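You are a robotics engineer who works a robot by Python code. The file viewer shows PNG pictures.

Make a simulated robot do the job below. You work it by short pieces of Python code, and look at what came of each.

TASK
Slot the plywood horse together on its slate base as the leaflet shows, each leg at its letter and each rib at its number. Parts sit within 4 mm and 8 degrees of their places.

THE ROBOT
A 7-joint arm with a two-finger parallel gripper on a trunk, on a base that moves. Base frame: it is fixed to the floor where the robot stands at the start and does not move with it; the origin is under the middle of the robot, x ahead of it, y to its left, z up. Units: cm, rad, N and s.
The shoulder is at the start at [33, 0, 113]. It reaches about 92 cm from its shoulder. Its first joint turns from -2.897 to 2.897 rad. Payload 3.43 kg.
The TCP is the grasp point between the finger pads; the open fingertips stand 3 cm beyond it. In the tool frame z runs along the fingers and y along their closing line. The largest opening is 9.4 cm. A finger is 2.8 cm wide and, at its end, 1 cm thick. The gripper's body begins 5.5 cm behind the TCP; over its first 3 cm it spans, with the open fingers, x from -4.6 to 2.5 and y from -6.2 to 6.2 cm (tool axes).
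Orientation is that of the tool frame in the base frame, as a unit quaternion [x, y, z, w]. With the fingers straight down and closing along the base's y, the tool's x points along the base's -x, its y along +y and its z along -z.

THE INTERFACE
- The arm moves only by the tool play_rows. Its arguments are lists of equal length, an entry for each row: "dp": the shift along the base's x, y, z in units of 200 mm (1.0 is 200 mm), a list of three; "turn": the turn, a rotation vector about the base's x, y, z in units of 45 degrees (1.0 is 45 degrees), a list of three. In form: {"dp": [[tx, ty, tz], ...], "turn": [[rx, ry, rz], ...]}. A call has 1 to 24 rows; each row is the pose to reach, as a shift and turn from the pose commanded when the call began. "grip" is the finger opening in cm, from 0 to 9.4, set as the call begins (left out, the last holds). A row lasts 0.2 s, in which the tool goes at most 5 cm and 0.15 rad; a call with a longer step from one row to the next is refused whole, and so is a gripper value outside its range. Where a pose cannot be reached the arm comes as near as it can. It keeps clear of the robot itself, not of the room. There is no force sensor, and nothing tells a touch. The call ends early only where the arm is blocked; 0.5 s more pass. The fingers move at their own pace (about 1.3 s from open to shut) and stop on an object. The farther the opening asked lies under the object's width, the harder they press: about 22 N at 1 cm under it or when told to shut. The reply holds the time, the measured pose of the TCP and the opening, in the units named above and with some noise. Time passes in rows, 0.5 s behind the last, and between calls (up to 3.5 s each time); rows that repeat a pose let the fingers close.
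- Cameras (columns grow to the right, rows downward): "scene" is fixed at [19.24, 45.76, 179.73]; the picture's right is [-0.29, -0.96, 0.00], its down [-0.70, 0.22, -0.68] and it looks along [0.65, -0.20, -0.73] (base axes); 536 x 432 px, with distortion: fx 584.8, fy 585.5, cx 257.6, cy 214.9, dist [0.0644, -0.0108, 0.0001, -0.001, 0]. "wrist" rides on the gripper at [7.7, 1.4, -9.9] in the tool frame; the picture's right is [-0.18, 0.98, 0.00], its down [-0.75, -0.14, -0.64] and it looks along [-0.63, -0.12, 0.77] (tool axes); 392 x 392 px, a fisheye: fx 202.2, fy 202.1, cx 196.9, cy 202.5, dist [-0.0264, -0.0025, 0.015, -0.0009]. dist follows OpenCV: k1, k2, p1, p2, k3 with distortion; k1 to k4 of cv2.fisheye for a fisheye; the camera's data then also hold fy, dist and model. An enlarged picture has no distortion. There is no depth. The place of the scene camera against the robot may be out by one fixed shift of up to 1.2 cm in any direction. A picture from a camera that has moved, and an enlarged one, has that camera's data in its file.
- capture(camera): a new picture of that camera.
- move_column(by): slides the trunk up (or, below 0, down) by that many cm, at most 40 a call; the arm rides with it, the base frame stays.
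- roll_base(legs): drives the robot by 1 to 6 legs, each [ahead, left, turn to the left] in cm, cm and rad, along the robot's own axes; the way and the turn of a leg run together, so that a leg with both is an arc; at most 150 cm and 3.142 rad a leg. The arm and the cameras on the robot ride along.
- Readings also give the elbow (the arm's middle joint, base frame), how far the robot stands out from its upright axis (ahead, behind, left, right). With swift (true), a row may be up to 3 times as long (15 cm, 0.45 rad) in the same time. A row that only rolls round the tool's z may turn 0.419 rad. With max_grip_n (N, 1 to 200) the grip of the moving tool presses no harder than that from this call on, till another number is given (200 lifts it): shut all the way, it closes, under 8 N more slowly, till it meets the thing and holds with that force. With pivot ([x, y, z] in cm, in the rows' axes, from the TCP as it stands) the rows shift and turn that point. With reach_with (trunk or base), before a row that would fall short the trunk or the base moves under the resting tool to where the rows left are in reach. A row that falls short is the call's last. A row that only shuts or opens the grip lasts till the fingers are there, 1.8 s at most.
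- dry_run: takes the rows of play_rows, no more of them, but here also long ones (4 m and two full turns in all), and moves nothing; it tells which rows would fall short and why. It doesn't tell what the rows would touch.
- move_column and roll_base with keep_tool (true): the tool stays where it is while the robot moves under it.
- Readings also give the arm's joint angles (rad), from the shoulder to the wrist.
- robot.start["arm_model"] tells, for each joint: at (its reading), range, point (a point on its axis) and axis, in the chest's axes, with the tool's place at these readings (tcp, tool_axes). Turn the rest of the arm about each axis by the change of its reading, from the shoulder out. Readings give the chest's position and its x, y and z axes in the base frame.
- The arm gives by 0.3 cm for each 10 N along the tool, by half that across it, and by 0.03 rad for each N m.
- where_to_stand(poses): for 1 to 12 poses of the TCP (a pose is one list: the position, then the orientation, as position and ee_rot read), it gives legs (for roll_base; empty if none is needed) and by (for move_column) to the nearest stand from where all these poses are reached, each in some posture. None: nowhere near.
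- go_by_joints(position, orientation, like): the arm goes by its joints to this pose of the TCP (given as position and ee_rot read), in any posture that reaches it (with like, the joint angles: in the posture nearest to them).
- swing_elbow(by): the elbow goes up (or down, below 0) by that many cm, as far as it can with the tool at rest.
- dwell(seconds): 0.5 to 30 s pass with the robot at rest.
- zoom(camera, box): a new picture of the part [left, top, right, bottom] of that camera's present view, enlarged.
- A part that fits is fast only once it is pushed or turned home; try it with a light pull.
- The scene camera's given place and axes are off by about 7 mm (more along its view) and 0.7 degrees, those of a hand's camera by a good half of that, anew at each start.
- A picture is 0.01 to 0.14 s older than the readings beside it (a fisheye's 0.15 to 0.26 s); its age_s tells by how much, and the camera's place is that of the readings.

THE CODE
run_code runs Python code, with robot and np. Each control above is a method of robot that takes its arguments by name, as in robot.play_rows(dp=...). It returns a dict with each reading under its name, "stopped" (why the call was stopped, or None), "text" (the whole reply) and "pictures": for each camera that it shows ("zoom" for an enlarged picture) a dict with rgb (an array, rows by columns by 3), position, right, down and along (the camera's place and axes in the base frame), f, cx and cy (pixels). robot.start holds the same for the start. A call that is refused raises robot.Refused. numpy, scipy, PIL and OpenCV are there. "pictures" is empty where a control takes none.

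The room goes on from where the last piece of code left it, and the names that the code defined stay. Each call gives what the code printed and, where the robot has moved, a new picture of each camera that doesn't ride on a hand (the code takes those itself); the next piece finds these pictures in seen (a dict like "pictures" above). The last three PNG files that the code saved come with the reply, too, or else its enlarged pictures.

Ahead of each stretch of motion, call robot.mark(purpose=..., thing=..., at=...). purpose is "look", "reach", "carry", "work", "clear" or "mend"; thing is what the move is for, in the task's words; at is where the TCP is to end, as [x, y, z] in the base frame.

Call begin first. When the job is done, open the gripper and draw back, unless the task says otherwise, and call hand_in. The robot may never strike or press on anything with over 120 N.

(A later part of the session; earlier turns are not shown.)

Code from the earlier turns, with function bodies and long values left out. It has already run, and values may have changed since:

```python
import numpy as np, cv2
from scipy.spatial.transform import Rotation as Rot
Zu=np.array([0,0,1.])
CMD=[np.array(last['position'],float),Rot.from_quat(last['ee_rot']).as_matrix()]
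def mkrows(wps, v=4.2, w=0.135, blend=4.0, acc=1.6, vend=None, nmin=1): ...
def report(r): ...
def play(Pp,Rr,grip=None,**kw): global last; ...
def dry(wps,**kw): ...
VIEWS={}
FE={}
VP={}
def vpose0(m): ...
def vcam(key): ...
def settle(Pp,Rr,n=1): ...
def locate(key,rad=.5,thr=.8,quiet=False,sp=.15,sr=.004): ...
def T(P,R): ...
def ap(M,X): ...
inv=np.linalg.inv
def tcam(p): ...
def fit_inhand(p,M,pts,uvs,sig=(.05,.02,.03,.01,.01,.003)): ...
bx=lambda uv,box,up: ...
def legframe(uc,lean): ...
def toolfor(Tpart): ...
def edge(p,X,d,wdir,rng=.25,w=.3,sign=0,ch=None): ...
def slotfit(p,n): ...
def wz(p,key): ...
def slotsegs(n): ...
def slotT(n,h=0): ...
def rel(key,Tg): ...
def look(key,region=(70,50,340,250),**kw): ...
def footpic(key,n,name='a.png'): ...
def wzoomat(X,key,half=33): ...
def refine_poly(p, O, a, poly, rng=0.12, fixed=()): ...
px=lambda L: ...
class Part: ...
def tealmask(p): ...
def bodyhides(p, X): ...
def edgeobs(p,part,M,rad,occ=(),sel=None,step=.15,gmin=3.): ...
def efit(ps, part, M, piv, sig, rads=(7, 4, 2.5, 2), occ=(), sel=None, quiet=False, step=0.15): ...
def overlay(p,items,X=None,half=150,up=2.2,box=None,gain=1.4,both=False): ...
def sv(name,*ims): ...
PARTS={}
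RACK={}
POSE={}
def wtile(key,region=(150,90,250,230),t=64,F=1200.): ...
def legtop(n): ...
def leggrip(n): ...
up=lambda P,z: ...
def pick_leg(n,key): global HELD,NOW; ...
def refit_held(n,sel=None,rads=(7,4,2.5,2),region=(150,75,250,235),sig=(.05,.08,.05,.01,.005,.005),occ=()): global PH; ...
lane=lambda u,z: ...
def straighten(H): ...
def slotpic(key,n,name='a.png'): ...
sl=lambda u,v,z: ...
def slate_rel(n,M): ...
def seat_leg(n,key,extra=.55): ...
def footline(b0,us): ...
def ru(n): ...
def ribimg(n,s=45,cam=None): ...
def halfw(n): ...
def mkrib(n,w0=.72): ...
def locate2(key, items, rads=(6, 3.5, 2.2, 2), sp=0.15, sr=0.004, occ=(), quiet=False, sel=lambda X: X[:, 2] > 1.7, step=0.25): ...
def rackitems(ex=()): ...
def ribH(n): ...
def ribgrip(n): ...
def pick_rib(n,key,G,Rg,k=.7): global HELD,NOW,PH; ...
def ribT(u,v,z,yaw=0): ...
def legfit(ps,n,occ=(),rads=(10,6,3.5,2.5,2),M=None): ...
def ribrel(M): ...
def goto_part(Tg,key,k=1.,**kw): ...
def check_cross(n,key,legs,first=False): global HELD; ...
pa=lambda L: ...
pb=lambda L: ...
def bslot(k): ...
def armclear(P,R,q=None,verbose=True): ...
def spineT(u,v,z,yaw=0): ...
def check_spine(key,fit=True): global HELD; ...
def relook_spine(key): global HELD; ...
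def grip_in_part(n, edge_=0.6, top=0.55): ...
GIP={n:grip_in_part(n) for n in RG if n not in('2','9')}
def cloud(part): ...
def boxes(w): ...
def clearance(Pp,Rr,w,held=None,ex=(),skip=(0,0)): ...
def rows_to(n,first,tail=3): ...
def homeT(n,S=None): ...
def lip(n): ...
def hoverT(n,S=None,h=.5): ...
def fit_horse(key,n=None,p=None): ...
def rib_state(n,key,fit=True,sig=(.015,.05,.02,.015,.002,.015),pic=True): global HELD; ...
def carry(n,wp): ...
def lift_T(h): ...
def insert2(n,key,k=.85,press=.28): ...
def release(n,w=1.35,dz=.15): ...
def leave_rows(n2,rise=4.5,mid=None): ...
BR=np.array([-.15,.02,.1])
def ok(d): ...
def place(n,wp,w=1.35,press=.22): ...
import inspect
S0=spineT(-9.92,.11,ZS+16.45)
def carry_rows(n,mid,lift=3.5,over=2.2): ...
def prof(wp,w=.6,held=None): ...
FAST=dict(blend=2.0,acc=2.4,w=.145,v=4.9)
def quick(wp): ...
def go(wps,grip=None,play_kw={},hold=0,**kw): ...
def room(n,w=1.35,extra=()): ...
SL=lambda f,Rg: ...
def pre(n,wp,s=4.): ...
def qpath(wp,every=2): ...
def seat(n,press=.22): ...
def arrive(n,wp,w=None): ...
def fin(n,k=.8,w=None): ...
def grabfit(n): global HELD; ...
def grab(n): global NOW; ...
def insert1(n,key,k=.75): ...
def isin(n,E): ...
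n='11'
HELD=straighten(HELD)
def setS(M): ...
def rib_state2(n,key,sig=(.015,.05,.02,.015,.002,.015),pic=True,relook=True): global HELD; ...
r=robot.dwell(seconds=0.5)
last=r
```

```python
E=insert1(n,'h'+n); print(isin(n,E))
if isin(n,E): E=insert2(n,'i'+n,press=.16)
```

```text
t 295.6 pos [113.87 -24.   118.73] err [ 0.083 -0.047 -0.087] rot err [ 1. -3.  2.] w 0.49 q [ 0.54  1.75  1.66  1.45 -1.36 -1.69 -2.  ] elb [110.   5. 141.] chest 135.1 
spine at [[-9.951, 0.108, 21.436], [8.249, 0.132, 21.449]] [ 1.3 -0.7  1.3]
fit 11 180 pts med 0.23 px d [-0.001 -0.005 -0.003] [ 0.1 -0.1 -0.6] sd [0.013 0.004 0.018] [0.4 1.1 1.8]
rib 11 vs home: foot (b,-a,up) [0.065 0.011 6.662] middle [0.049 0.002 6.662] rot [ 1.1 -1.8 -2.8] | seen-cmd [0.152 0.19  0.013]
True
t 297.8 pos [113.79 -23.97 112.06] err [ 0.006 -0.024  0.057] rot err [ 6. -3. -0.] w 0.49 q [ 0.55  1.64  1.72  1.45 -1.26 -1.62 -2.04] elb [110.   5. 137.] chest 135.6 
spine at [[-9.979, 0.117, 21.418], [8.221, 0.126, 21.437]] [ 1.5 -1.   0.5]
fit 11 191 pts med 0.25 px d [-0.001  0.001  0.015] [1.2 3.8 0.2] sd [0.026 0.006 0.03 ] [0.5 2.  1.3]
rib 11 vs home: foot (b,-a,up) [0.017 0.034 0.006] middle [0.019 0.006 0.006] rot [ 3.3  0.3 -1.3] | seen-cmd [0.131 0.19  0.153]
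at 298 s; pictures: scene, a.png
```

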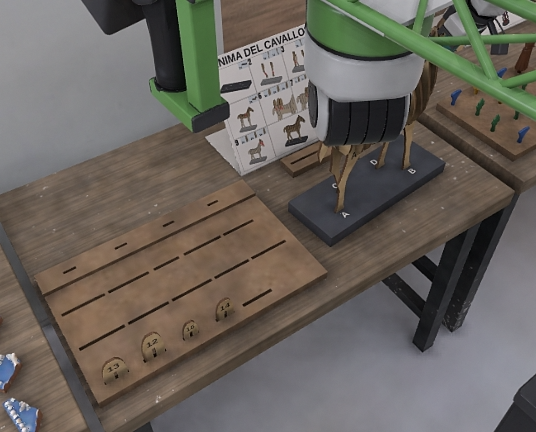

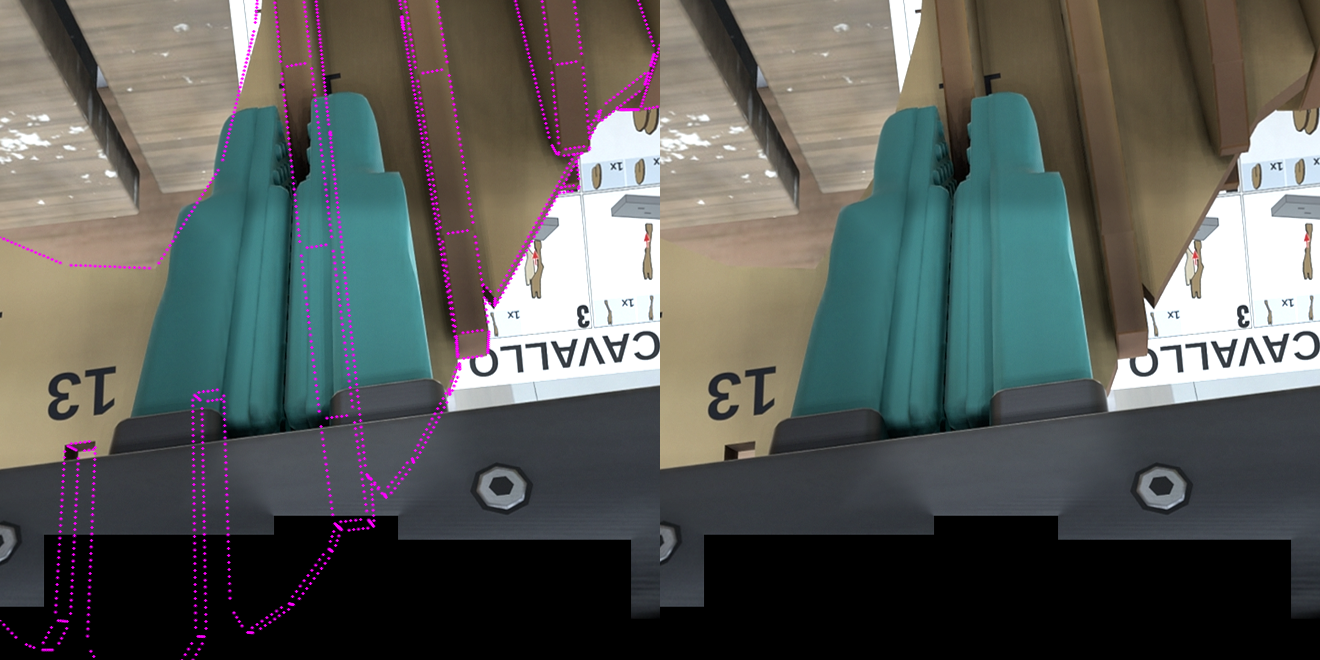

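```python
release('11',w=1.35)
n='12'
Tg=RACK[n]@GIP[n]; Rg=Tg[:3,:3]; G=Tg[:3,3]-BR; back=-Rg[:,2]; P1=CMD[0]-5.4*CMD[1][:,2]
wp=[(P1,None,2.2),(P1+[-2.5,7,1.0],SL(.06,Rg),4.9),(np.array([103,12,112.]),SL(.5,Rg),4.9),(G+9*back+[1,-2,0],Rg,4.9),(G+4.2*back,Rg,2.8)]
for w in wp: print(np.round(w[0],1))
prof(wp,1.4); dry(wp,**FAST); qpath(wp,3)
wp2=wp[:-1]+[(G+3*back,Rg,2.6),(G,Rg,1.6)]; prof(wp2,1.4)
sv('a.png',seen['scene']['rgb'][:50,:50])
```

```text
t 298.7 pos [113.58 -23.93 112.24] err [-0.204  0.016  0.087] rot err [-4. -3. -2.] w 1.41 q [ 0.55  1.64  1.72  1.46 -1.26 -1.62 -2.04] elb [110.   5. 138.] chest 135.59 
[111.7 -24.8 117.1]
[109.2 -17.8 118.1]
[103.  12. 112.]
[81.5 49.  95.3]
[80.5 51.  90.5]
1:0.3(tip:11) 2:0.4(tip:11) 3:1.4(tip:11) 4:2.1(tip:11) 5:3.9(tip:10) 6:6.8(tip:10) 7:6.3(tip:3) 8:5.2(tip:2) 9:4.9(tip:2) 10:5.2(tip:S) 11:5.8(tip:S) 12:7.9(tip:S) 13:10.5(tip:S) 14:14.2(tip:S) 15:18.3(tip:S) 16:16.7(tip:14) 17:14.6(tip:14) 18:13.1(tip:14) 19:10.6(tip:12) 20:7.5(tip:12) 21:5.8(tip:12) 22:3.5(tip:12) 23:1.7(tip:12)
23 rows: would fall short: row 13, 14, 15, 16, 17, 18, 19, 20, 21, 22, 23 (row 13: the arm would meet the robot's body; short by 1.6 cm and 0.035 rad; another posture of the arm reaches the last pose; with reach_with the robot looks for a place from which the rows are in reach)
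1 [113. -24. 114.] [ 0.55  1.66  1.7   1.46 -1.29 -1.65 -2.05] dq 0.03 arm-horse 12.1
4 [110. -20. 118.] [ 0.44  1.73  1.64  1.69 -1.36 -1.7  -2.07] dq 0.16 arm-horse 17.2
7 [107.  -6. 116.] [ 0.05  1.72  1.63  2.15 -1.35 -1.59 -1.85] dq 0.14 arm-horse 23.0
10 [104.   7. 113.] [-0.43  1.74  1.7   2.43 -1.31 -1.39 -1.35] dq 0.2 arm-horse 22.0
13 [ 99.  20. 109.] [-0.92  1.8   1.93  2.56 -1.21 -1.11 -0.73] dq 0.2 arm-horse 25.2
16 [ 92.  31. 103.] [-1.22  1.97  2.31  2.47 -1.13 -0.72 -0.06] dq 0.23 arm-horse 32.6
19 [85. 43. 98.] [-1.18  2.07  2.79  2.18 -1.29 -0.28  0.63] dq 0.24 arm-horse 42.9
22 [81. 50. 92.] [-0.9   1.94  3.21  1.91 -1.16  0.07  0.57] dq 0.07 arm-horse 45.4
23 [80. 51. 90.] [-0.91  1.89  3.22  1.86 -1.15  0.08  0.57] dq 0.06 arm-horse 45.4
1:0.3(tip:11) 2:0.4(tip:11) 3:1.5(tip:11) 4:2.1(tip:11) 5:4.1(tip:10) 6:7.1(tip:9) 7:6.2(tip:3) 8:5.1(tip:2) 9:4.9(tip:2) 10:5.3(tip:S) 11:6.0(tip:S) 12:8.3(tip:S) 13:11.2(tip:S) 14:15.1(tip:S) 15:19.0(tip:14) 16:16.0(tip:14) 17:14.1(tip:14) 18:12.8(tip:14) 19:9.4(tip:12) 20:7.0(tip:12) 21:5.2(tip:12) 22:2.8(tip:12) 23:0.5(tip:12) 24:0.2(tip:12) 25:0.2(fin:12)
at 299 s; pictures: scene, a.png
```

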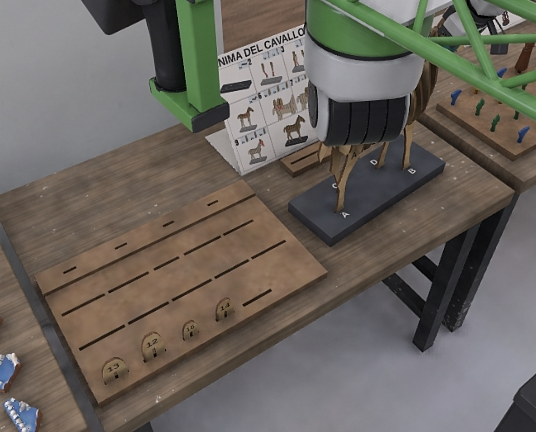

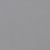

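```python
for mids in ([([106,10,114],.65),([96,34,104],.95)],[([105,10,114],.8),([95,33,105],1.0)],[([107,12,115],.6),([98,34,106],.9)]):
    wp=[(P1,None,2.3),(P1+[-2.,7,1.0],SL(.1,Rg),4.9)]+[(np.array(p,float),SL(f,Rg),4.9) for p,f in mids]+[(G+8*back+[1.5,-1.5,0],Rg,4.9),(G+4.2*back,Rg,3.0)]
    prof(wp,1.4); dry(wp,**FAST); qpath(wp,3); print()
sv('a.png',seen['scene']['rgb'][:50,:50])
```

```text
1:0.3(tip:11) 2:0.5(tip:11) 3:1.5(tip:11) 4:2.1(tip:11) 5:4.1(tip:10) 6:7.0(tip:9) 7:6.8(tip:S) 8:5.9(tip:S) 9:5.7(tip:2) 10:6.0(tip:S) 11:6.8(tip:S) 12:7.9(tip:S) 13:10.1(tip:S) 14:13.6(tip:S) 15:17.7(tip:S) 16:19.7(tip:14) 17:17.2(tip:14) 18:14.8(tip:14) 19:12.1(tip:12) 20:8.1(tip:12) 21:5.7(tip:12) 22:3.5(tip:12) 23:1.7(tip:12)
23 rows: every row is in reach
1 [113. -24. 114.] [ 0.55  1.66  1.7   1.47 -1.29 -1.65 -2.05] dq 0.03 arm-horse 12.2
4 [110. -19. 118.] [ 0.4   1.73  1.63  1.73 -1.37 -1.68 -2.  ] dq 0.18 arm-horse 17.6
7 [108.  -6. 116.] [-0.    1.72  1.61  2.12 -1.39 -1.55 -1.59] dq 0.17 arm-horse 23.3
10 [106.   7. 114.] [-0.46  1.71  1.64  2.32 -1.43 -1.39 -0.92] dq 0.25 arm-horse 22.9
13 [102.  20. 110.] [-0.92  1.7   1.81  2.41 -1.39 -1.24 -0.26] dq 0.22 arm-horse 24.9
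16 [ 97.  32. 105.] [-1.3   1.76  2.04  2.32 -1.37 -1.07  0.49] dq 0.25 arm-horse 31.7
19 [88. 43. 99.] [-1.58  1.77  2.27  2.16 -1.34 -0.88  1.  ] dq 0.17 arm-horse 41.2
22 [81. 50. 92.] [-1.72  1.7   2.4   1.89 -1.4  -0.74  1.43] dq 0.08 arm-horse 45.4
23 [80. 51. 90.] [-1.72  1.66  2.43  1.84 -1.4  -0.72  1.47] dq 0.05 arm-horse 45.4

1:0.3(tip:11) 2:0.5(tip:11) 3:1.5(tip:11) 4:2.1(tip:11) 5:3.9(tip:10) 6:6.1(tip:10) 7:7.8(tip:3) 8:6.7(tip:S) 9:6.1(tip:2) 10:5.9(tip:2) 11:5.9(tip:2) 12:6.3(tip:S) 13:6.9(tip:S) 14:8.4(tip:S) 15:10.9(tip:S) 16:14.5(tip:S) 17:18.6(tip:S) 18:19.7(tip:14) 19:17.2(tip:14) 20:14.7(tip:14) 21:12.0(tip:12) 22:8.1(tip:12) 23:5.7(tip:12) 24:3.5(tip:12) 25:1.7(tip:12)
25 rows: every row is in reach
1 [113. -24. 114.] [ 0.55  1.66  1.7   1.47 -1.29 -1.65 -2.05] dq 0.03 arm-horse 12.2
4 [110. -19. 118.] [ 0.41  1.73  1.63  1.72 -1.36 -1.68 -2.01] dq 0.17 arm-horse 17.4
7 [108.  -9. 117.] [ 0.08  1.72  1.61  2.05 -1.39 -1.56 -1.62] dq 0.15 arm-horse 22.7
10 [106.   1. 115.] [-0.26  1.7   1.62  2.25 -1.44 -1.45 -1.07] dq 0.2 arm-horse 22.5
13 [104.  11. 113.] [-0.62  1.68  1.67  2.34 -1.5  -1.38 -0.4 ] dq 0.21 arm-horse 23.6
16 [ 99.  24. 109.] [-1.08  1.69  1.87  2.42 -1.4  -1.25  0.15] dq 0.21 arm-horse 27.2
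19 [ 93.  36. 103.] [-1.45  1.74  2.09  2.31 -1.34 -1.08  0.76] dq 0.16 arm-horse 34.9
22 [85. 46. 97.] [-1.7   1.72  2.28  2.07 -1.34 -0.88  1.22] dq 0.16 arm-horse 44.9
25 [80. 51. 90.] [-1.76  1.62  2.38  1.84 -1.37 -0.78  1.49] dq 0.05 arm-horse 45.4

1:0.3(tip:11) 2:0.5(tip:11) 3:1.5(tip:11) 4:2.1(tip:11) 5:4.0(tip:10) 6:7.1(tip:10) 7:7.0(tip:S) 8:6.3(tip:S) 9:6.4(tip:2) 10:7.3(tip:1) 11:8.6(tip:S) 12:10.3(tip:S) 13:12.5(tip:S) 14:15.9(tip:S) 15:19.8(tip:S) 16:20.9(tip:14) 17:18.1(tip:14) 18:15.5(tip:14) 19:12.0(tip:12) 20:8.2(tip:12) 21:5.7(tip:12) 22:3.5(tip:12) 23:1.7(tip:12)
23 rows: every row is in reach
1 [113. -24. 114.] [ 0.55  1.66  1.7   1.47 -1.29 -1.65 -2.05] dq 0.03 arm-horse 12.2
4 [110. -19. 118.] [ 0.41  1.73  1.63  1.71 -1.36 -1.68 -2.01] dq 0.17 arm-horse 17.4
7 [109.  -5. 117.] [-0.03  1.73  1.6   2.13 -1.39 -1.55 -1.61] dq 0.17 arm-horse 23.5
10 [107.   9. 115.] [-0.55  1.71  1.62  2.32 -1.44 -1.39 -0.9 ] dq 0.27 arm-horse 24.2
13 [103.  22. 111.] [-1.02  1.7   1.77  2.38 -1.42 -1.25 -0.19] dq 0.24 arm-horse 27.0
16 [ 97.  34. 106.] [-1.37  1.72  1.98  2.27 -1.41 -1.11  0.56] dq 0.24 arm-horse 33.8
19 [88. 43. 99.] [-1.64  1.72  2.2   2.14 -1.34 -0.95  1.05] dq 0.17 arm-horse 42.0
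22 [81. 50. 92.] [-1.77  1.65  2.35  1.89 -1.37 -0.81  1.45] dq 0.07 arm-horse 45.4
23 [80. 51. 90.] [-1.77  1.62  2.37  1.84 -1.36 -0.79  1.49] dq 0.05 arm-horse 45.4
at 299 s; pictures: scene, a.png
```

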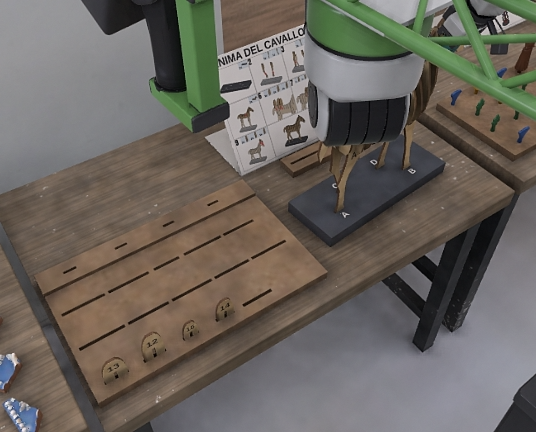

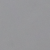

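```python
def go(wps,grip=None,play_kw={},hold=0,**kw):
    global last
    Pp,Rr=mkrows(wps,**kw); h=hold
    if len(Pp)<=24: h=min(hold,24-len(Pp))
    if h: Pp,Rr=settle(Pp,Rr,h)
    r=play(Pp,Rr,grip,**play_kw)
    if h<hold: r=last=robot.dwell(seconds=.5)
    return r
d=pre(n,wp,s=4.2)
if abs(d[1])<.3 and abs(d[0])<.5:
    d=fin(n,k=.7)
    if ok(d):
        grab(n); HELD=straighten(HELD); C0=CMD[0].copy()
        wp,c=carry_rows(n, lambda P:[(C0+[3,-2,9],0.),([98,33,108],.15),([108,8,122],.55),(P+[-3.6,9,2.8],.95)],over=2.6); wp=quick(wp); prof(wp,held=n); qpath(wp,3); print(wp[-1][0])
```

```text
t 304.2 pos [80.29 51.14 90.44] err [-0.208  0.105 -0.045] rot err [ 2. -1.  5.] w 1.41 q [-1.96  1.43  2.15  1.86 -1.23 -1.06  1.59] elb [ 52.  45. 128.] chest 135.1 
few marks []
q12 186 edge pts med 0.24 0 marks; pos [80.23  51.06  90.437] vs reading [-0.102 -0.067 -0.031] [ 0.2 -0.7 -0.9] vs cmd [-0.269  0.024 -0.049] [ 0.7 -2.5  5.2] sd [0.015 0.031 0.057]
fit 12 113 pts med 0.02 px d [-0.015  0.     0.006] [-1.1  0.2  3. ] sd [0.032 0.009 0.038] [1.2 2.  2.8]
fingers vs plan (along, across, up) [-0.026 -0.121 -0.155] [ 3.6 -0.2  2.3]
t 306.0 pos [80.44 51.   86.36] err [-0.142 -0.046 -0.036] rot err [ 1. -4.  2.] w 1.41 q [-1.94  1.36  2.2   1.78 -1.18 -1.02  1.61] elb [ 53.  45. 125.] chest 135.1 
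few marks []
p12 171 edge pts med 0.21 0 marks; pos [80.304 51.039 86.473] vs reading [-0.039 -0.046  0.08 ] [-0.4 -1.  -1.1] vs cmd [-0.278 -0.007  0.077] [ 2.2 -3.9  1.4] sd [0.007 0.015 0.04 ]
fit 12 89 pts med 0.02 px d [-0.012 -0.003 -0.006] [-0.6 -0.1 -0.3] sd [0.027 0.014 0.026] [1.3 1.9 3.6]
fingers vs plan (along, across, up) [ 0.029 -0.056  0.087] [5.  1.1 1.7]
t 307.0 pos [80.42 51.02 86.31] err [-0.162 -0.026 -0.086] rot err [ 2. -2.  2.] w 0.48 q [-1.94  1.36  2.2   1.78 -1.18 -1.02  1.61] elb [ 53.  45. 125.] chest 135.1 
few marks []
g12 119 edge pts med 0.24 0 marks; pos [80.315 51.08  86.342] vs reading [-0.005 -0.024 -0.001] [-0.6 -1.2 -1.6] vs cmd [-0.267  0.034 -0.054] [ 2.4 -2.7  0.7] sd [0.014 0.014 0.04 ]
fit 12 46 pts med 0.07 px d [ 0.004 -0.001 -0.001] [-0.1 -0.1 -0.9] sd [0.041 0.013 0.049] [ 2.   2.9 14.1]
TCP in rib [-2.031 -0.033  9.576] plan [-2.02   0.     9.619]
27 rows; clearance {'tip': (2.79, '13', 0.0), 'fing': (3.97, '13', 0.0), 'body': (7.93, '13', 0.0), 'housing': (10.52, '13', 0.0), 'camera': (9.44, '13', 0.0), 'held': (0.84, 'S', 26.9)}
27 rows; clearance {'tip': (4.74, '13', 2.0), 'fing': (6.77, '13', 2.0), 'body': (11.5, '13', 2.0), 'housing': (14.18, '13', 2.0), 'camera': (13.1, '13', 2.0), 'held': (2.9, 'S', 24.8)}
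27 rows: every row is in reach
1:3.6(13)/3.0(tip:13) 2:3.9(13)/3.9(tip:13) 3:3.9(15)/5.9(tip:13) 4:4.0(15)/9.5(tip:13) 5:6.0(15)/11.9(tip:15) 6:9.0(15)/14.5(tip:15) 7:11.5(14)/16.7(tip:14) 8:14.4(14)/19.4(tip:14) 9:17.7(14)/22.3(tip:14) 10:17.4(S)/20.6(tip:S) 11:14.1(S)/17.3(tip:S) 12:11.1(S)/15.1(tip:S) 13:9.2(S)/13.6(tip:S) 14:8.4(S)/13.4(tip:S) 15:8.4(1)/13.6(tip:1) 16:8.4(1)/14.1(tip:2) 17:8.9(2)/15.3(tip:S) 18:10.6(S)/17.0(tip:S) 19:12.0(10)/15.7(tip:11) 20:10.0(11)/14.0(tip:S) 21:7.6(S)/11.6(tip:S) 22:4.1(S)/9.8(tip:S) 23:2.7(S)/9.2(tip:S) 24:1.8(S)/8.3(tip:S) 25:0.7(S)/7.1(tip:S)
1 [81. 51. 88.] [-1.94  1.39  2.18  1.82 -1.2  -1.05  1.59] dq 0.04 arm-horse 45.2
4 [85. 48. 97.] [-1.88  1.49  2.05  2.04 -1.26 -1.19  1.36] dq 0.14 arm-horse 45.2
7 [ 93.  38. 104.] [-1.61  1.49  1.86  2.26 -1.32 -1.4   0.77] dq 0.2 arm-horse 37.0
10 [100.  27. 111.] [-1.2   1.51  1.66  2.34 -1.47 -1.55  0.09] dq 0.27 arm-horse 30.9
13 [105.  15. 118.] [-0.73  1.62  1.5   2.27 -1.66 -1.6  -0.63] dq 0.21 arm-horse 28.9
16 [109.   3. 124.] [-0.32  1.77  1.44  2.03 -1.81 -1.6  -1.15] dq 0.17 arm-horse 31.4
19 [111. -11. 130.] [ 0.06  1.9   1.48  1.69 -1.91 -1.62 -1.55] dq 0.13 arm-horse 28.9
22 [115. -24. 132.] [ 0.46  1.93  1.61  1.16 -1.92 -1.68 -1.65] dq 0.2 arm-horse 26.4
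25 [116. -26. 130.] [ 0.53  1.89  1.65  1.08 -1.89 -1.65 -1.64] dq 0.02 arm-horse 23.6
[115.89  -25.976 129.68 ]
at 307 s; pictures: scene, a.png
```

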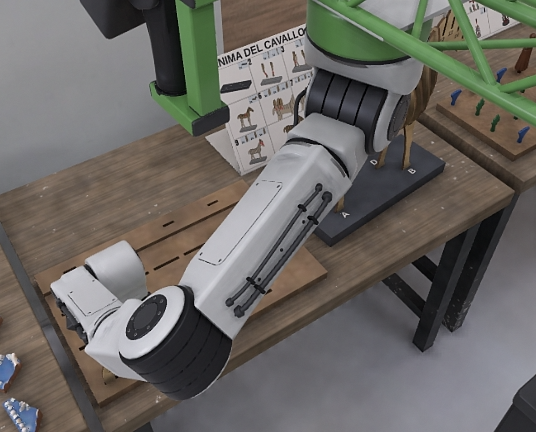

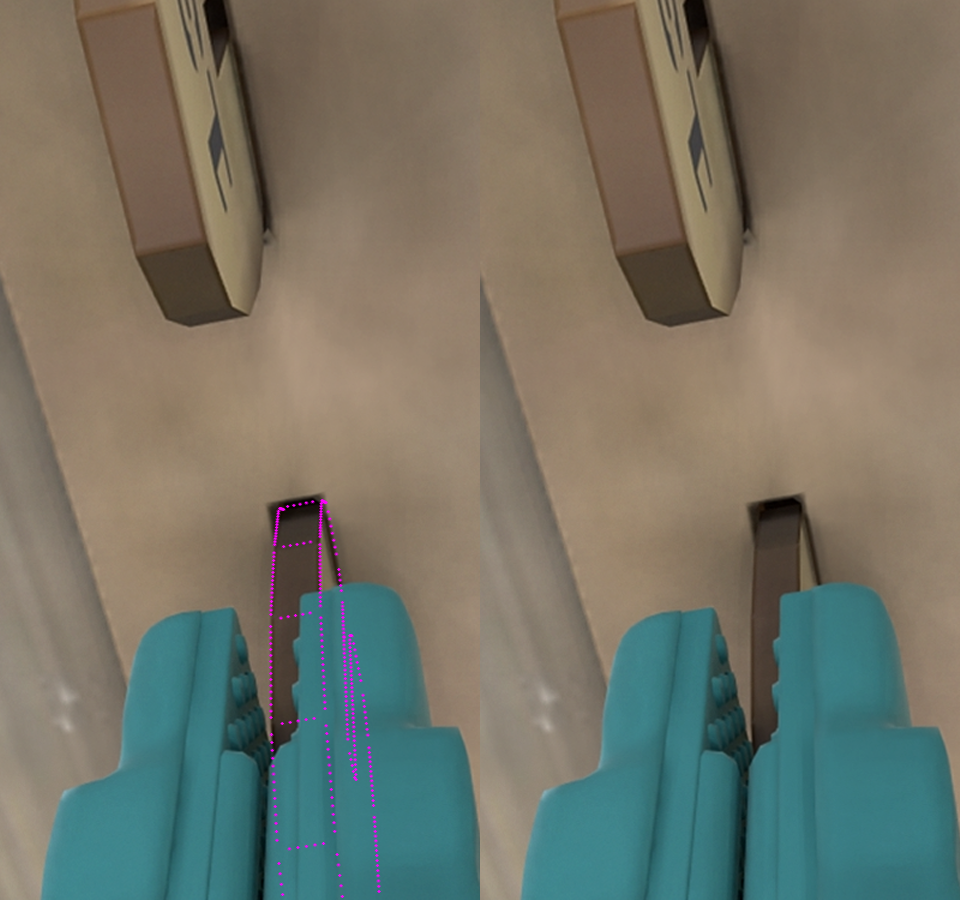

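```python
wp,c=carry_rows(n, lambda P:[(C0+[3,-2.2,8.5],0.),([97.5,33,108],.15),([107.5,8,122],.55),(P+[-3.6,9,1.6],.95)],over=1.7); wp=quick(wp); wp[0]=(wp[0][0],None,2.3); prof(wp,held=n)
N=len(mkrows(wp,**FAST)[0]); print(N); dry(wp,**FAST)
if N<=24: E=carry(n,wp)
```

```text
26 rows; clearance {'tip': (2.79, '13', 0.0), 'fing': (3.97, '13', 0.0), 'body': (7.93, '13', 0.0), 'housing': (10.52, '13', 0.0), 'camera': (9.44, '13', 0.0), 'held': (0.85, 'S', 25.8)}
26 rows; clearance {'tip': (4.77, '13', 2.0), 'fing': (6.78, '13', 2.0), 'body': (11.5, '13', 2.0), 'housing': (14.18, '13', 2.0), 'camera': (13.09, '13', 2.0), 'held': (3.23, 'S', 23.8)}
26 rows: every row is in reach
1:3.6(13)/3.0(tip:13) 2:4.0(13)/4.1(tip:13) 3:3.7(15)/6.6(tip:13) 4:4.0(15)/10.1(tip:15) 5:6.5(15)/12.2(tip:15) 6:9.5(14)/15.0(tip:14) 7:12.0(14)/17.2(tip:14) 8:15.0(14)/20.0(tip:14) 9:18.5(14)/22.8(bod:S) 10:16.4(S)/19.6(tip:S) 11:13.1(S)/16.6(tip:S) 12:10.3(S)/14.7(tip:S) 13:8.8(S)/13.4(tip:S) 14:8.3(S)/13.3(tip:S) 15:8.2(1)/13.7(tip:1) 16:8.3(2)/14.2(tip:2) 17:8.9(S)/15.3(tip:S) 18:10.8(3)/16.8(tip:S) 19:10.8(10)/14.5(tip:11) 20:8.6(11)/12.5(tip:S) 21:5.8(S)/9.8(tip:S) 22:2.7(S)/8.7(tip:S) 23:1.7(S)/8.2(tip:S) 24:0.7(S)/7.1(tip:S)
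24
24 rows: every row is in reach
t 312.2 pos [115.85 -25.93 129.74] err [-0.04   0.046  0.06 ] rot err [-0.  4. -3.] w 0.48 q [ 0.52  1.84  1.55  1.08 -1.8  -1.71 -1.66] elb [109.   6. 145.] chest 135.07 
spine at [[-9.941, 0.12, 21.417], [8.259, 0.076, 21.429]] [-0.4 -0.7 -2.4]
fit 12 74 pts med 0.24 px d [0.014 0.011 0.011] [ 0.8 -2.5 14.2] sd [0.012 0.009 0.019] [1.1 1.4 5.8]
rib 12 vs home: foot (b,-a,up) [ 0.168  0.089 11.684] middle [ 0.166  0.082 11.684] rot [ 1.5 -0.3 14.2] | seen-cmd [0.13  0.283 0.153]
at 313 s; pictures: scene, a.png
```

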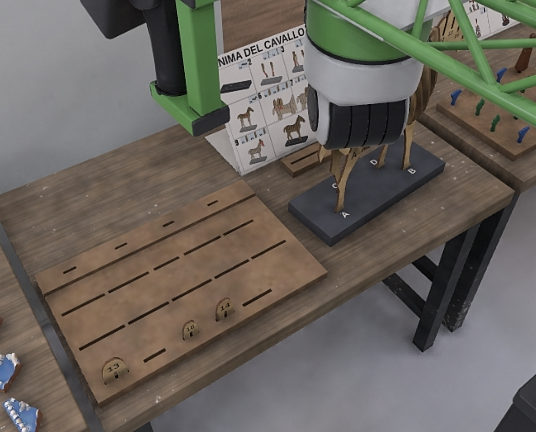

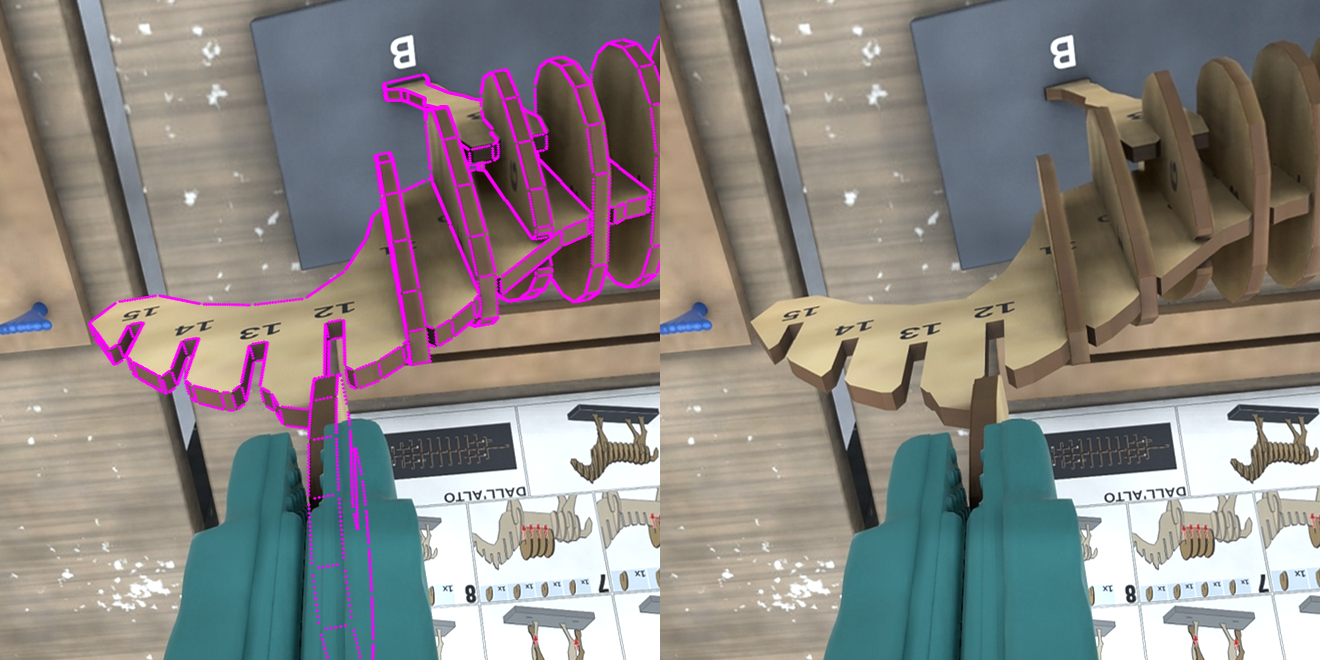

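```python
HELD=straighten(HELD)
E=insert1(n,'h'+n); print(isin(n,E))
if isin(n,E): HELD=straighten(HELD); E=insert2(n,'i'+n,press=.13)
```

```text
t 315.4 pos [115.72 -26.01 121.35] err [-0.061 -0.006  0.115] rot err [ 0.  4. -2.] w 0.48 q [ 0.5   1.73  1.63  1.16 -1.75 -1.58 -1.7 ] elb [110.   6. 141.] chest 135.15 
spine at [[-9.947, 0.1, 21.436], [8.253, 0.108, 21.432]] [0.2 0.2 0.5]
fit 12 76 pts med 0.05 px d [0.003 0.005 0.003] [ 1.6 -0.4 15.6] sd [0.012 0.008 0.019] [1.1 1.4 5.6]
rib 12 vs home: foot (b,-a,up) [-0.011  0.031  3.269] middle [-0.013  0.021  3.269] rot [ 2.4 -0.6 12.6] | seen-cmd [0.135 0.183 0.176]
True
t 316.9 pos [115.67 -25.92 118.17] err [-0.138  0.028  0.307] rot err [ 0. -1.  1.] w 0.48 q [ 0.5   1.68  1.65  1.18 -1.7  -1.54 -1.71] elb [110.   7. 139.] chest 135.35 
spine at [[-9.999, 0.093, 21.558], [8.201, 0.079, 21.428]] [ 3.2  7.1 -0.8]
fit 12 74 pts med 0.22 px d [ 0.005  0.001 -0.   ] [ 3.7  0.  15.1] sd [0.028 0.01  0.038] [1.2 3.3 5.9]
rib 12 vs home: foot (b,-a,up) [-0.008  0.01   0.127] middle [-0.008  0.027  0.127] rot [-3.7  0.1 20.8] | seen-cmd [0.042 0.056 0.342]
at 317 s; pictures: scene, a.png
```

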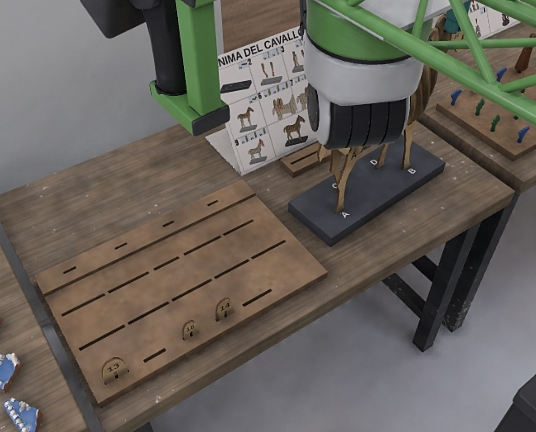

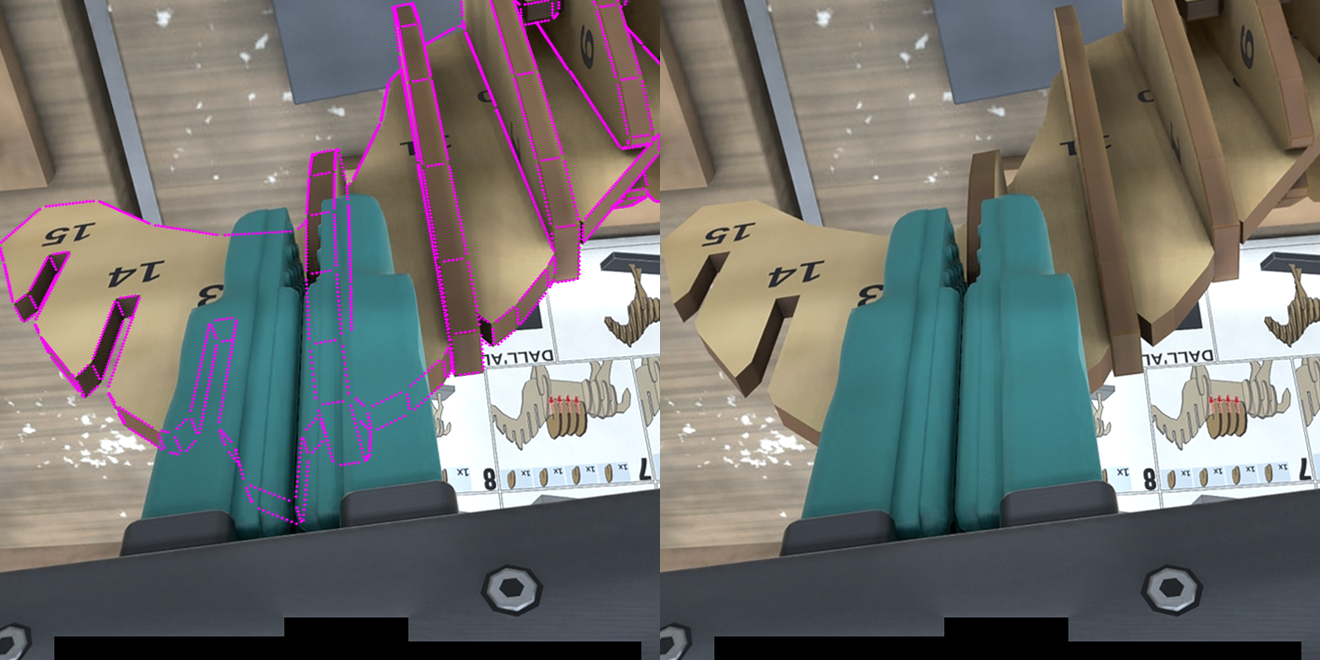

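```python
release('12',w=1.35,dz=.2)
look('r12',region=(50,40,350,260),quiet=True); fit_horse('r12')
pv=vcam('r12'); M=efit(pv,PARTS['12'],POSE['12'],(0,0,4),(.03,.03,.2,.005,.005,.02),rads=(8,4,2.5,2),occ=[(PARTS[k],POSE[k]) for k in POSE if k!='12'])
print((inv(homeT('12'))@M)[:3,3])
sv('a.png',overlay(pv,[(PARTS[k],POSE[k]) for k in POSE],X=ap(homeT('12'),[-1,0,5]),half=330,up=1.0,both=True))
```

```text
t 317.8 pos [115.66 -26.02 118.12] err [-0.148 -0.072  0.057] rot err [ 0. -1.  1.] w 1.42 q [ 0.5   1.68  1.65  1.18 -1.7  -1.54 -1.71] elb [111.   7. 139.] chest 135.33 
spine at [[-9.924, 0.115, 21.444], [8.276, 0.115, 21.432]] [ 0.9  0.7 -0. ]
fit 12 121 pts med 0.23 px d [0.02  0.01  0.059] [-0.1 -3.3 12.9] sd [0.023 0.009 0.042] [1.  2.5 3.4]
[0.033 0.01  0.059]
at 318 s; pictures: scene, a.png
```

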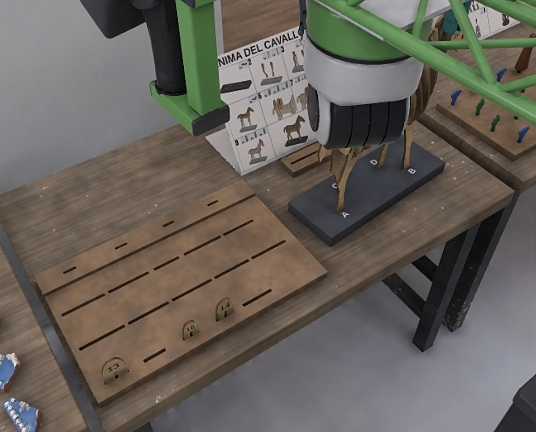

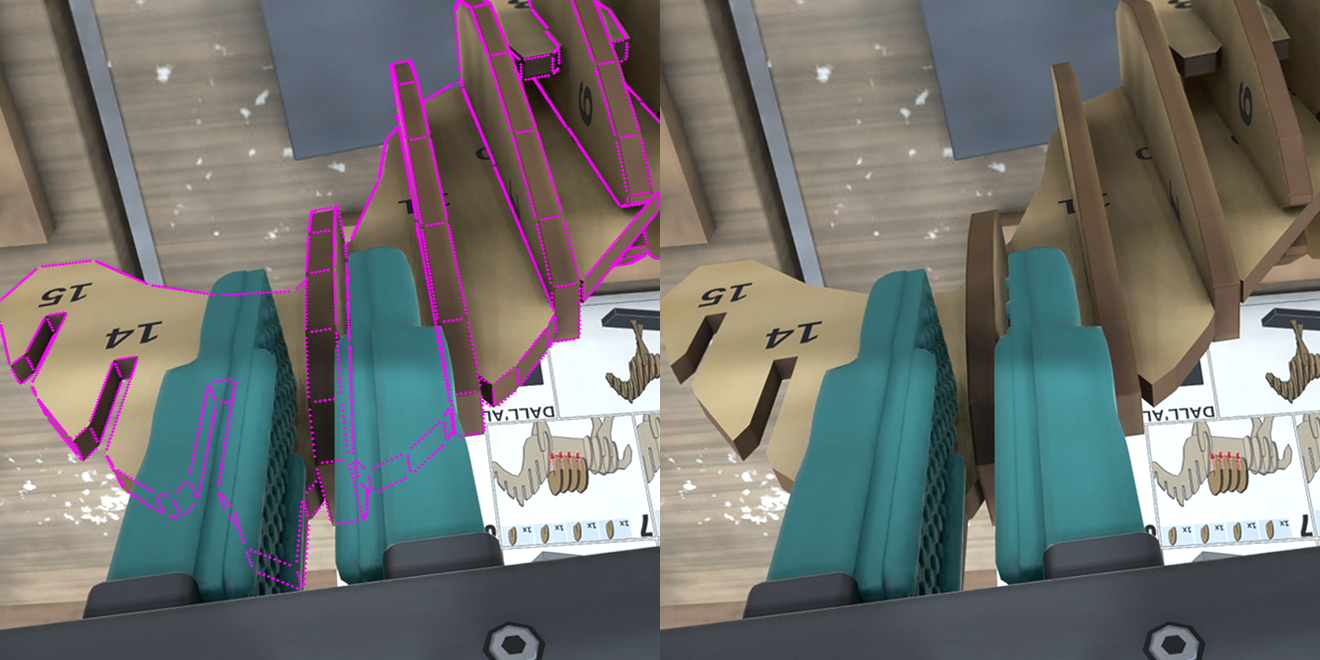

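```python
n='13'
Tg=RACK[n]@GIP[n]; Rg=Tg[:3,:3]; BR=np.array([-.24,.02,.06]); G=Tg[:3,3]-BR; back=-Rg[:,2]; P1=CMD[0]+4.2*Zu
for mids in ([([104,12,114],.6),([95,35,104.5],.9)],[([102,12,113],.6),([93,35,103.5],.9)]):
    wp=[(P1,None,2.4),(P1+[-4,6,0.3],SL(.06,Rg),4.9)]+[(np.array(p,float),SL(f,Rg),4.9) for p,f in mids]+[(G+7.5*back+[1.5,-2,0],Rg,4.9),(G+4.2*back,Rg,3.0)]
    prof(wp,1.4); dry(wp,**FAST); qpath(wp,3); print()
sv('a.png',seen['scene']['rgb'][:50,:50])
```

```text
1:0.3(tip:12) 2:0.4(tip:12) 3:1.1(tip:S) 4:3.6(tip:S) 5:6.2(tip:S) 6:8.7(tip:10) 7:8.9(tip:S) 8:7.6(tip:S) 9:7.2(tip:S) 10:7.3(tip:S) 11:7.8(tip:S) 12:9.8(tip:S) 13:12.5(tip:S) 14:16.2(tip:S) 15:19.8(bod:S) 16:19.2(tip:14) 17:17.1(tip:14) 18:15.3(tip:14) 19:13.3(tip:15) 20:11.9(tip:15) 21:8.0(tip:13) 22:5.4(tip:13) 23:3.4(tip:13) 24:1.7(tip:13)
24 rows: every row is in reach
1 [116. -26. 120.] [ 0.5   1.71  1.63  1.18 -1.72 -1.57 -1.71] dq 0.03 arm-horse 14.2
4 [111. -18. 122.] [ 0.28  1.75  1.57  1.56 -1.75 -1.57 -1.73] dq 0.19 arm-horse 18.8
7 [108.  -5. 118.] [-0.09  1.68  1.56  1.98 -1.68 -1.54 -1.39] dq 0.13 arm-horse 25.4
10 [105.   9. 115.] [-0.52  1.63  1.61  2.26 -1.59 -1.51 -0.86] dq 0.2 arm-horse 23.8
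13 [100.  22. 110.] [-1.    1.61  1.76  2.4  -1.46 -1.41 -0.22] dq 0.23 arm-horse 26.2
16 [ 95.  34. 105.] [-1.43  1.66  1.97  2.31 -1.36 -1.22  0.54] dq 0.26 arm-horse 33.6
19 [88. 45. 99.] [-1.71  1.67  2.14  2.1  -1.35 -1.03  1.12] dq 0.19 arm-horse 43.7
22 [80. 56. 93.] [-1.84  1.59  2.23  1.74 -1.46 -0.92  1.69] dq 0.19 arm-horse 45.2
24 [78. 59. 89.] [-1.85  1.51  2.26  1.58 -1.48 -0.88  1.85] dq 0.07 arm-horse 45.2

1:0.3(tip:12) 2:0.3(tip:12) 3:1.0(tip:S) 4:3.5(tip:S) 5:6.1(tip:S) 6:8.6(tip:10) 7:8.6(tip:S) 8:7.3(tip:S) 9:6.7(tip:2) 10:6.8(tip:1) 11:7.3(tip:S) 12:9.3(tip:S) 13:12.1(tip:S) 14:15.8(tip:S) 15:19.5(bod:S) 16:18.1(tip:14) 17:16.1(tip:14) 18:14.5(tip:14) 19:12.8(tip:15) 20:11.6(tip:15) 21:7.9(tip:13) 22:5.3(tip:13) 23:3.3(tip:13) 24:1.7(tip:13)
24 rows: every row is in reach
1 [116. -26. 120.] [ 0.5   1.71  1.63  1.18 -1.72 -1.57 -1.71] dq 0.02 arm-horse 14.2
4 [111. -19. 122.] [ 0.28  1.75  1.57  1.55 -1.75 -1.57 -1.73] dq 0.19 arm-horse 18.8
7 [107.  -5. 118.] [-0.08  1.68  1.56  1.99 -1.68 -1.53 -1.44] dq 0.13 arm-horse 25.1
10 [103.   8. 114.] [-0.49  1.63  1.63  2.3  -1.58 -1.49 -0.96] dq 0.19 arm-horse 23.2
13 [ 99.  21. 109.] [-0.98  1.63  1.8   2.45 -1.43 -1.38 -0.32] dq 0.23 arm-horse 25.5
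16 [ 94.  33. 104.] [-1.42  1.71  2.03  2.36 -1.33 -1.16  0.46] dq 0.27 arm-horse 33.1
19 [87. 45. 98.] [-1.68  1.72  2.21  2.12 -1.35 -0.95  1.08] dq 0.2 arm-horse 43.5
22 [80. 56. 93.] [-1.81  1.63  2.29  1.74 -1.5  -0.85  1.69] dq 0.19 arm-horse 45.2
24 [78. 59. 89.] [-1.82  1.55  2.31  1.58 -1.53 -0.83  1.84] dq 0.07 arm-horse 45.2
at 318 s; pictures: scene, a.png
```

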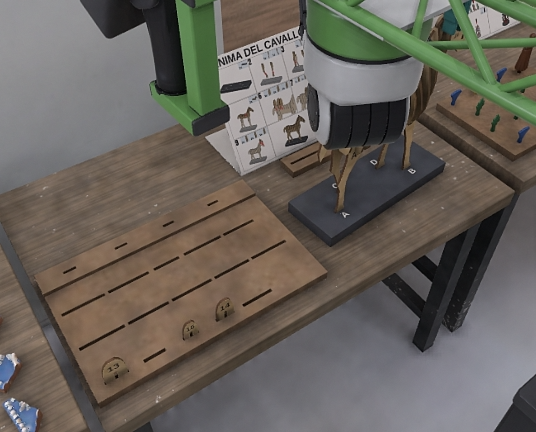

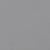

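```python
P1=CMD[0]+4.6*Zu
wp=[(P1,None,2.4),(P1+[-4,6,0.0],SL(.06,Rg),4.9),(np.array([103,12,113.5]),SL(.6,Rg),4.9),(np.array([94,35,104]),SL(.9,Rg),4.9),(G+7.5*back+[1.5,-2,0],Rg,4.9),(G+4.2*back,Rg,3.0)]
prof(wp,1.4); dry(wp,**FAST); assert len(mkrows(wp,**FAST)[0])<=24
d=pre(n,wp,s=4.2)
if abs(d[1])<.3 and abs(d[0])<.5:
    d=fin(n,k=.7)
    if ok(d):
        grab(n); HELD=straighten(HELD); C0=CMD[0].copy()
        wp,c=carry_rows(n, lambda P:[(C0+[4,-3,8],0.),([97,34,107],.15),([106,8,121],.55),(P+[-5.5,9,3.6],.95)],over=3.2); wp=quick(wp); prof(wp,held=n); qpath(wp,3); print(wp[-1][0])
```

```text
1:0.3(tip:12) 2:0.4(tip:12) 3:0.8(tip:S) 4:3.3(tip:S) 5:5.8(tip:11) 6:8.3(tip:10) 7:9.0(tip:S) 8:7.6(tip:S) 9:7.0(tip:2) 10:7.0(tip:S) 11:7.4(tip:S) 12:9.3(tip:S) 13:12.0(tip:S) 14:15.7(tip:S) 15:19.4(bod:S) 16:18.7(tip:14) 17:16.7(tip:14) 18:14.9(tip:14) 19:13.1(tip:15) 20:11.7(tip:15) 21:8.0(tip:13) 22:5.4(tip:13) 23:3.4(tip:13) 24:1.7(tip:13)
24 rows: every row is in reach
t 323.6 pos [78.15 58.67 88.86] err [-0.154 -0.027 -0.273] rot err [-2. -3.  5.] w 1.42 q [-1.94  1.39  2.11  1.58 -1.35 -1.04  1.87] elb [ 53.  45. 127.] chest 135.38 
few marks []
q13 63 edge pts med 0.03 0 marks; pos [78.147 58.574 88.977] vs reading [-0.008 -0.081  0.041] [-0.4 -0.6 -0.7] vs cmd [-0.156 -0.123 -0.156] [-0.9 -3.9  4.1] sd [0.019 0.065 0.109]
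fit 13 112 pts med 0.01 px d [0.003 0.001 0.001] [-0.2  0.   1.5] sd [0.022 0.01  0.035] [1.3 1.9 2.7]
fingers vs plan (along, across, up) [ 0.158  0.039 -0.218] [ 3.7 -2.   2.6]
t 325.3 pos [78.   58.88 84.82] err [-0.245  0.086 -0.266] rot err [-2. -3.  3.] w 1.42 q [-1.91  1.32  2.15  1.48 -1.33 -0.98  1.91] elb [ 54.  45. 124.] chest 135.42 
few marks []
p13 40 edge pts med 0.03 0 marks; pos [77.977 58.787 84.948] vs reading [-0.034 -0.077  0.08 ] [ 0.  -1.4 -0.6] vs cmd [-0.268 -0.006 -0.137] [-2.  -5.2  3.2] sd [0.019 0.094 0.117]
fit 13 72 pts med 0.01 px d [ 0.003  0.    -0.004] [-0.2 -0.   0.9] sd [0.026 0.014 0.026] [1.6 1.9 3.7]
fingers vs plan (along, across, up) [-0.098 -0.062 -0.042] [ 4.6 -3.4  2.4]
t 326.1 pos [78.01 58.94 84.91] err [-0.235  0.146 -0.176] rot err [-2. -3.  3.] w 0.51 q [-1.91  1.32  2.15  1.48 -1.33 -0.98  1.91] elb [ 54.  45. 124.] chest 135.42 
few marks []
no rack ribs in view [-0.24   0.121 -0.157]
fit 13 32 pts med 0.12 px d [-0.008  0.017 -0.002] [-1.8  0.2  0.8] sd [0.03  0.015 0.045] [ 2.5  2.8 14.2]
TCP in rib [-2.223 -0.014  8.167] plan [-2.02   0.     8.226]
29 rows; clearance {'tip': (4.32, 'S', 28.9), 'fing': (7.03, 'S', 28.9), 'body': (12.68, 'S', 28.9), 'housing': (15.68, 'S', 28.9), 'camera': (15.57, 'S', 28.9), 'held': (0.72, 'S', 28.9)}
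29 rows; clearance {'tip': (6.57, 'S', 26.8), 'fing': (9.35, 'S', 26.8), 'body': (15.01, 'S', 26.8), 'housing': (18.01, 'S', 26.8), 'camera': (17.8, 'S', 26.8), 'held': (1.93, 'S', 26.8)}
29 rows: every row is in reach
1:11.9(15)/15.2(bod:15) 2:11.8(15)/15.4(tip:15) 3:10.6(15)/14.5(tip:15) 4:8.9(15)/13.4(tip:15) 5:8.0(15)/12.5(tip:15) 6:8.2(15)/12.7(tip:15) 7:10.0(15)/14.1(tip:15) 8:12.4(14)/16.4(tip:15) 9:14.3(14)/18.2(tip:14) 10:16.8(14)/20.5(tip:14) 11:19.6(S)/22.2(bod:S) 12:16.2(S)/19.2(tip:S) 13:12.9(S)/16.2(tip:S) 14:10.3(S)/14.1(tip:S) 15:8.8(S)/12.7(tip:S) 16:8.3(S)/12.6(tip:S) 17:8.2(1)/12.9(tip:1) 18:8.3(2)/13.2(tip:2) 19:9.0(S)/14.1(tip:S) 20:10.8(S)/15.7(tip:S) 21:10.7(10)/13.8(tip:11) 22:8.6(11)/12.0(tip:S) 23:6.5(S)/9.6(tip:S) 24:2.8(S)/7.6(tip:S) 25:2.0(S)/7.2(tip:S) 26:1.9(S)/6.4(tip:S) 27:1.2(S)/5.4(tip:S) 28:0.7(S)/4.2(tip:S)
1 [78. 59. 87.] [-1.92  1.36  2.14  1.53 -1.34 -1.01  1.88] dq 0.05 arm-horse 45.4
4 [83. 55. 94.] [-1.88  1.46  2.07  1.79 -1.34 -1.11  1.62] dq 0.15 arm-horse 45.4
7 [ 90.  44. 100.] [-1.74  1.5   1.96  2.12 -1.29 -1.28  1.06] dq 0.19 arm-horse 42.3
10 [ 97.  34. 107.] [-1.43  1.49  1.78  2.3  -1.37 -1.46  0.48] dq 0.2 arm-horse 33.8
13 [101.  22. 114.] [-1.    1.53  1.59  2.37 -1.52 -1.58 -0.31] dq 0.26 arm-horse 28.7
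16 [105.  10. 120.] [-0.54  1.66  1.46  2.23 -1.7  -1.6  -0.93] dq 0.18 arm-horse 29.0
19 [108.  -3. 125.] [-0.14  1.78  1.46  1.96 -1.81 -1.59 -1.4 ] dq 0.14 arm-horse 30.7
22 [111. -17. 129.] [ 0.23  1.88  1.51  1.56 -1.88 -1.63 -1.69] dq 0.15 arm-horse 26.0
25 [116. -28. 130.] [ 0.58  1.86  1.63  1.01 -1.84 -1.68 -1.62] dq 0.17 arm-horse 23.8
28 [117. -28. 127.] [ 0.6   1.81  1.65  0.99 -1.81 -1.64 -1.62] dq 0.02 arm-horse 20.8
[116.678 -28.461 126.67 ]
at 326 s; pictures: scene, a.png
```

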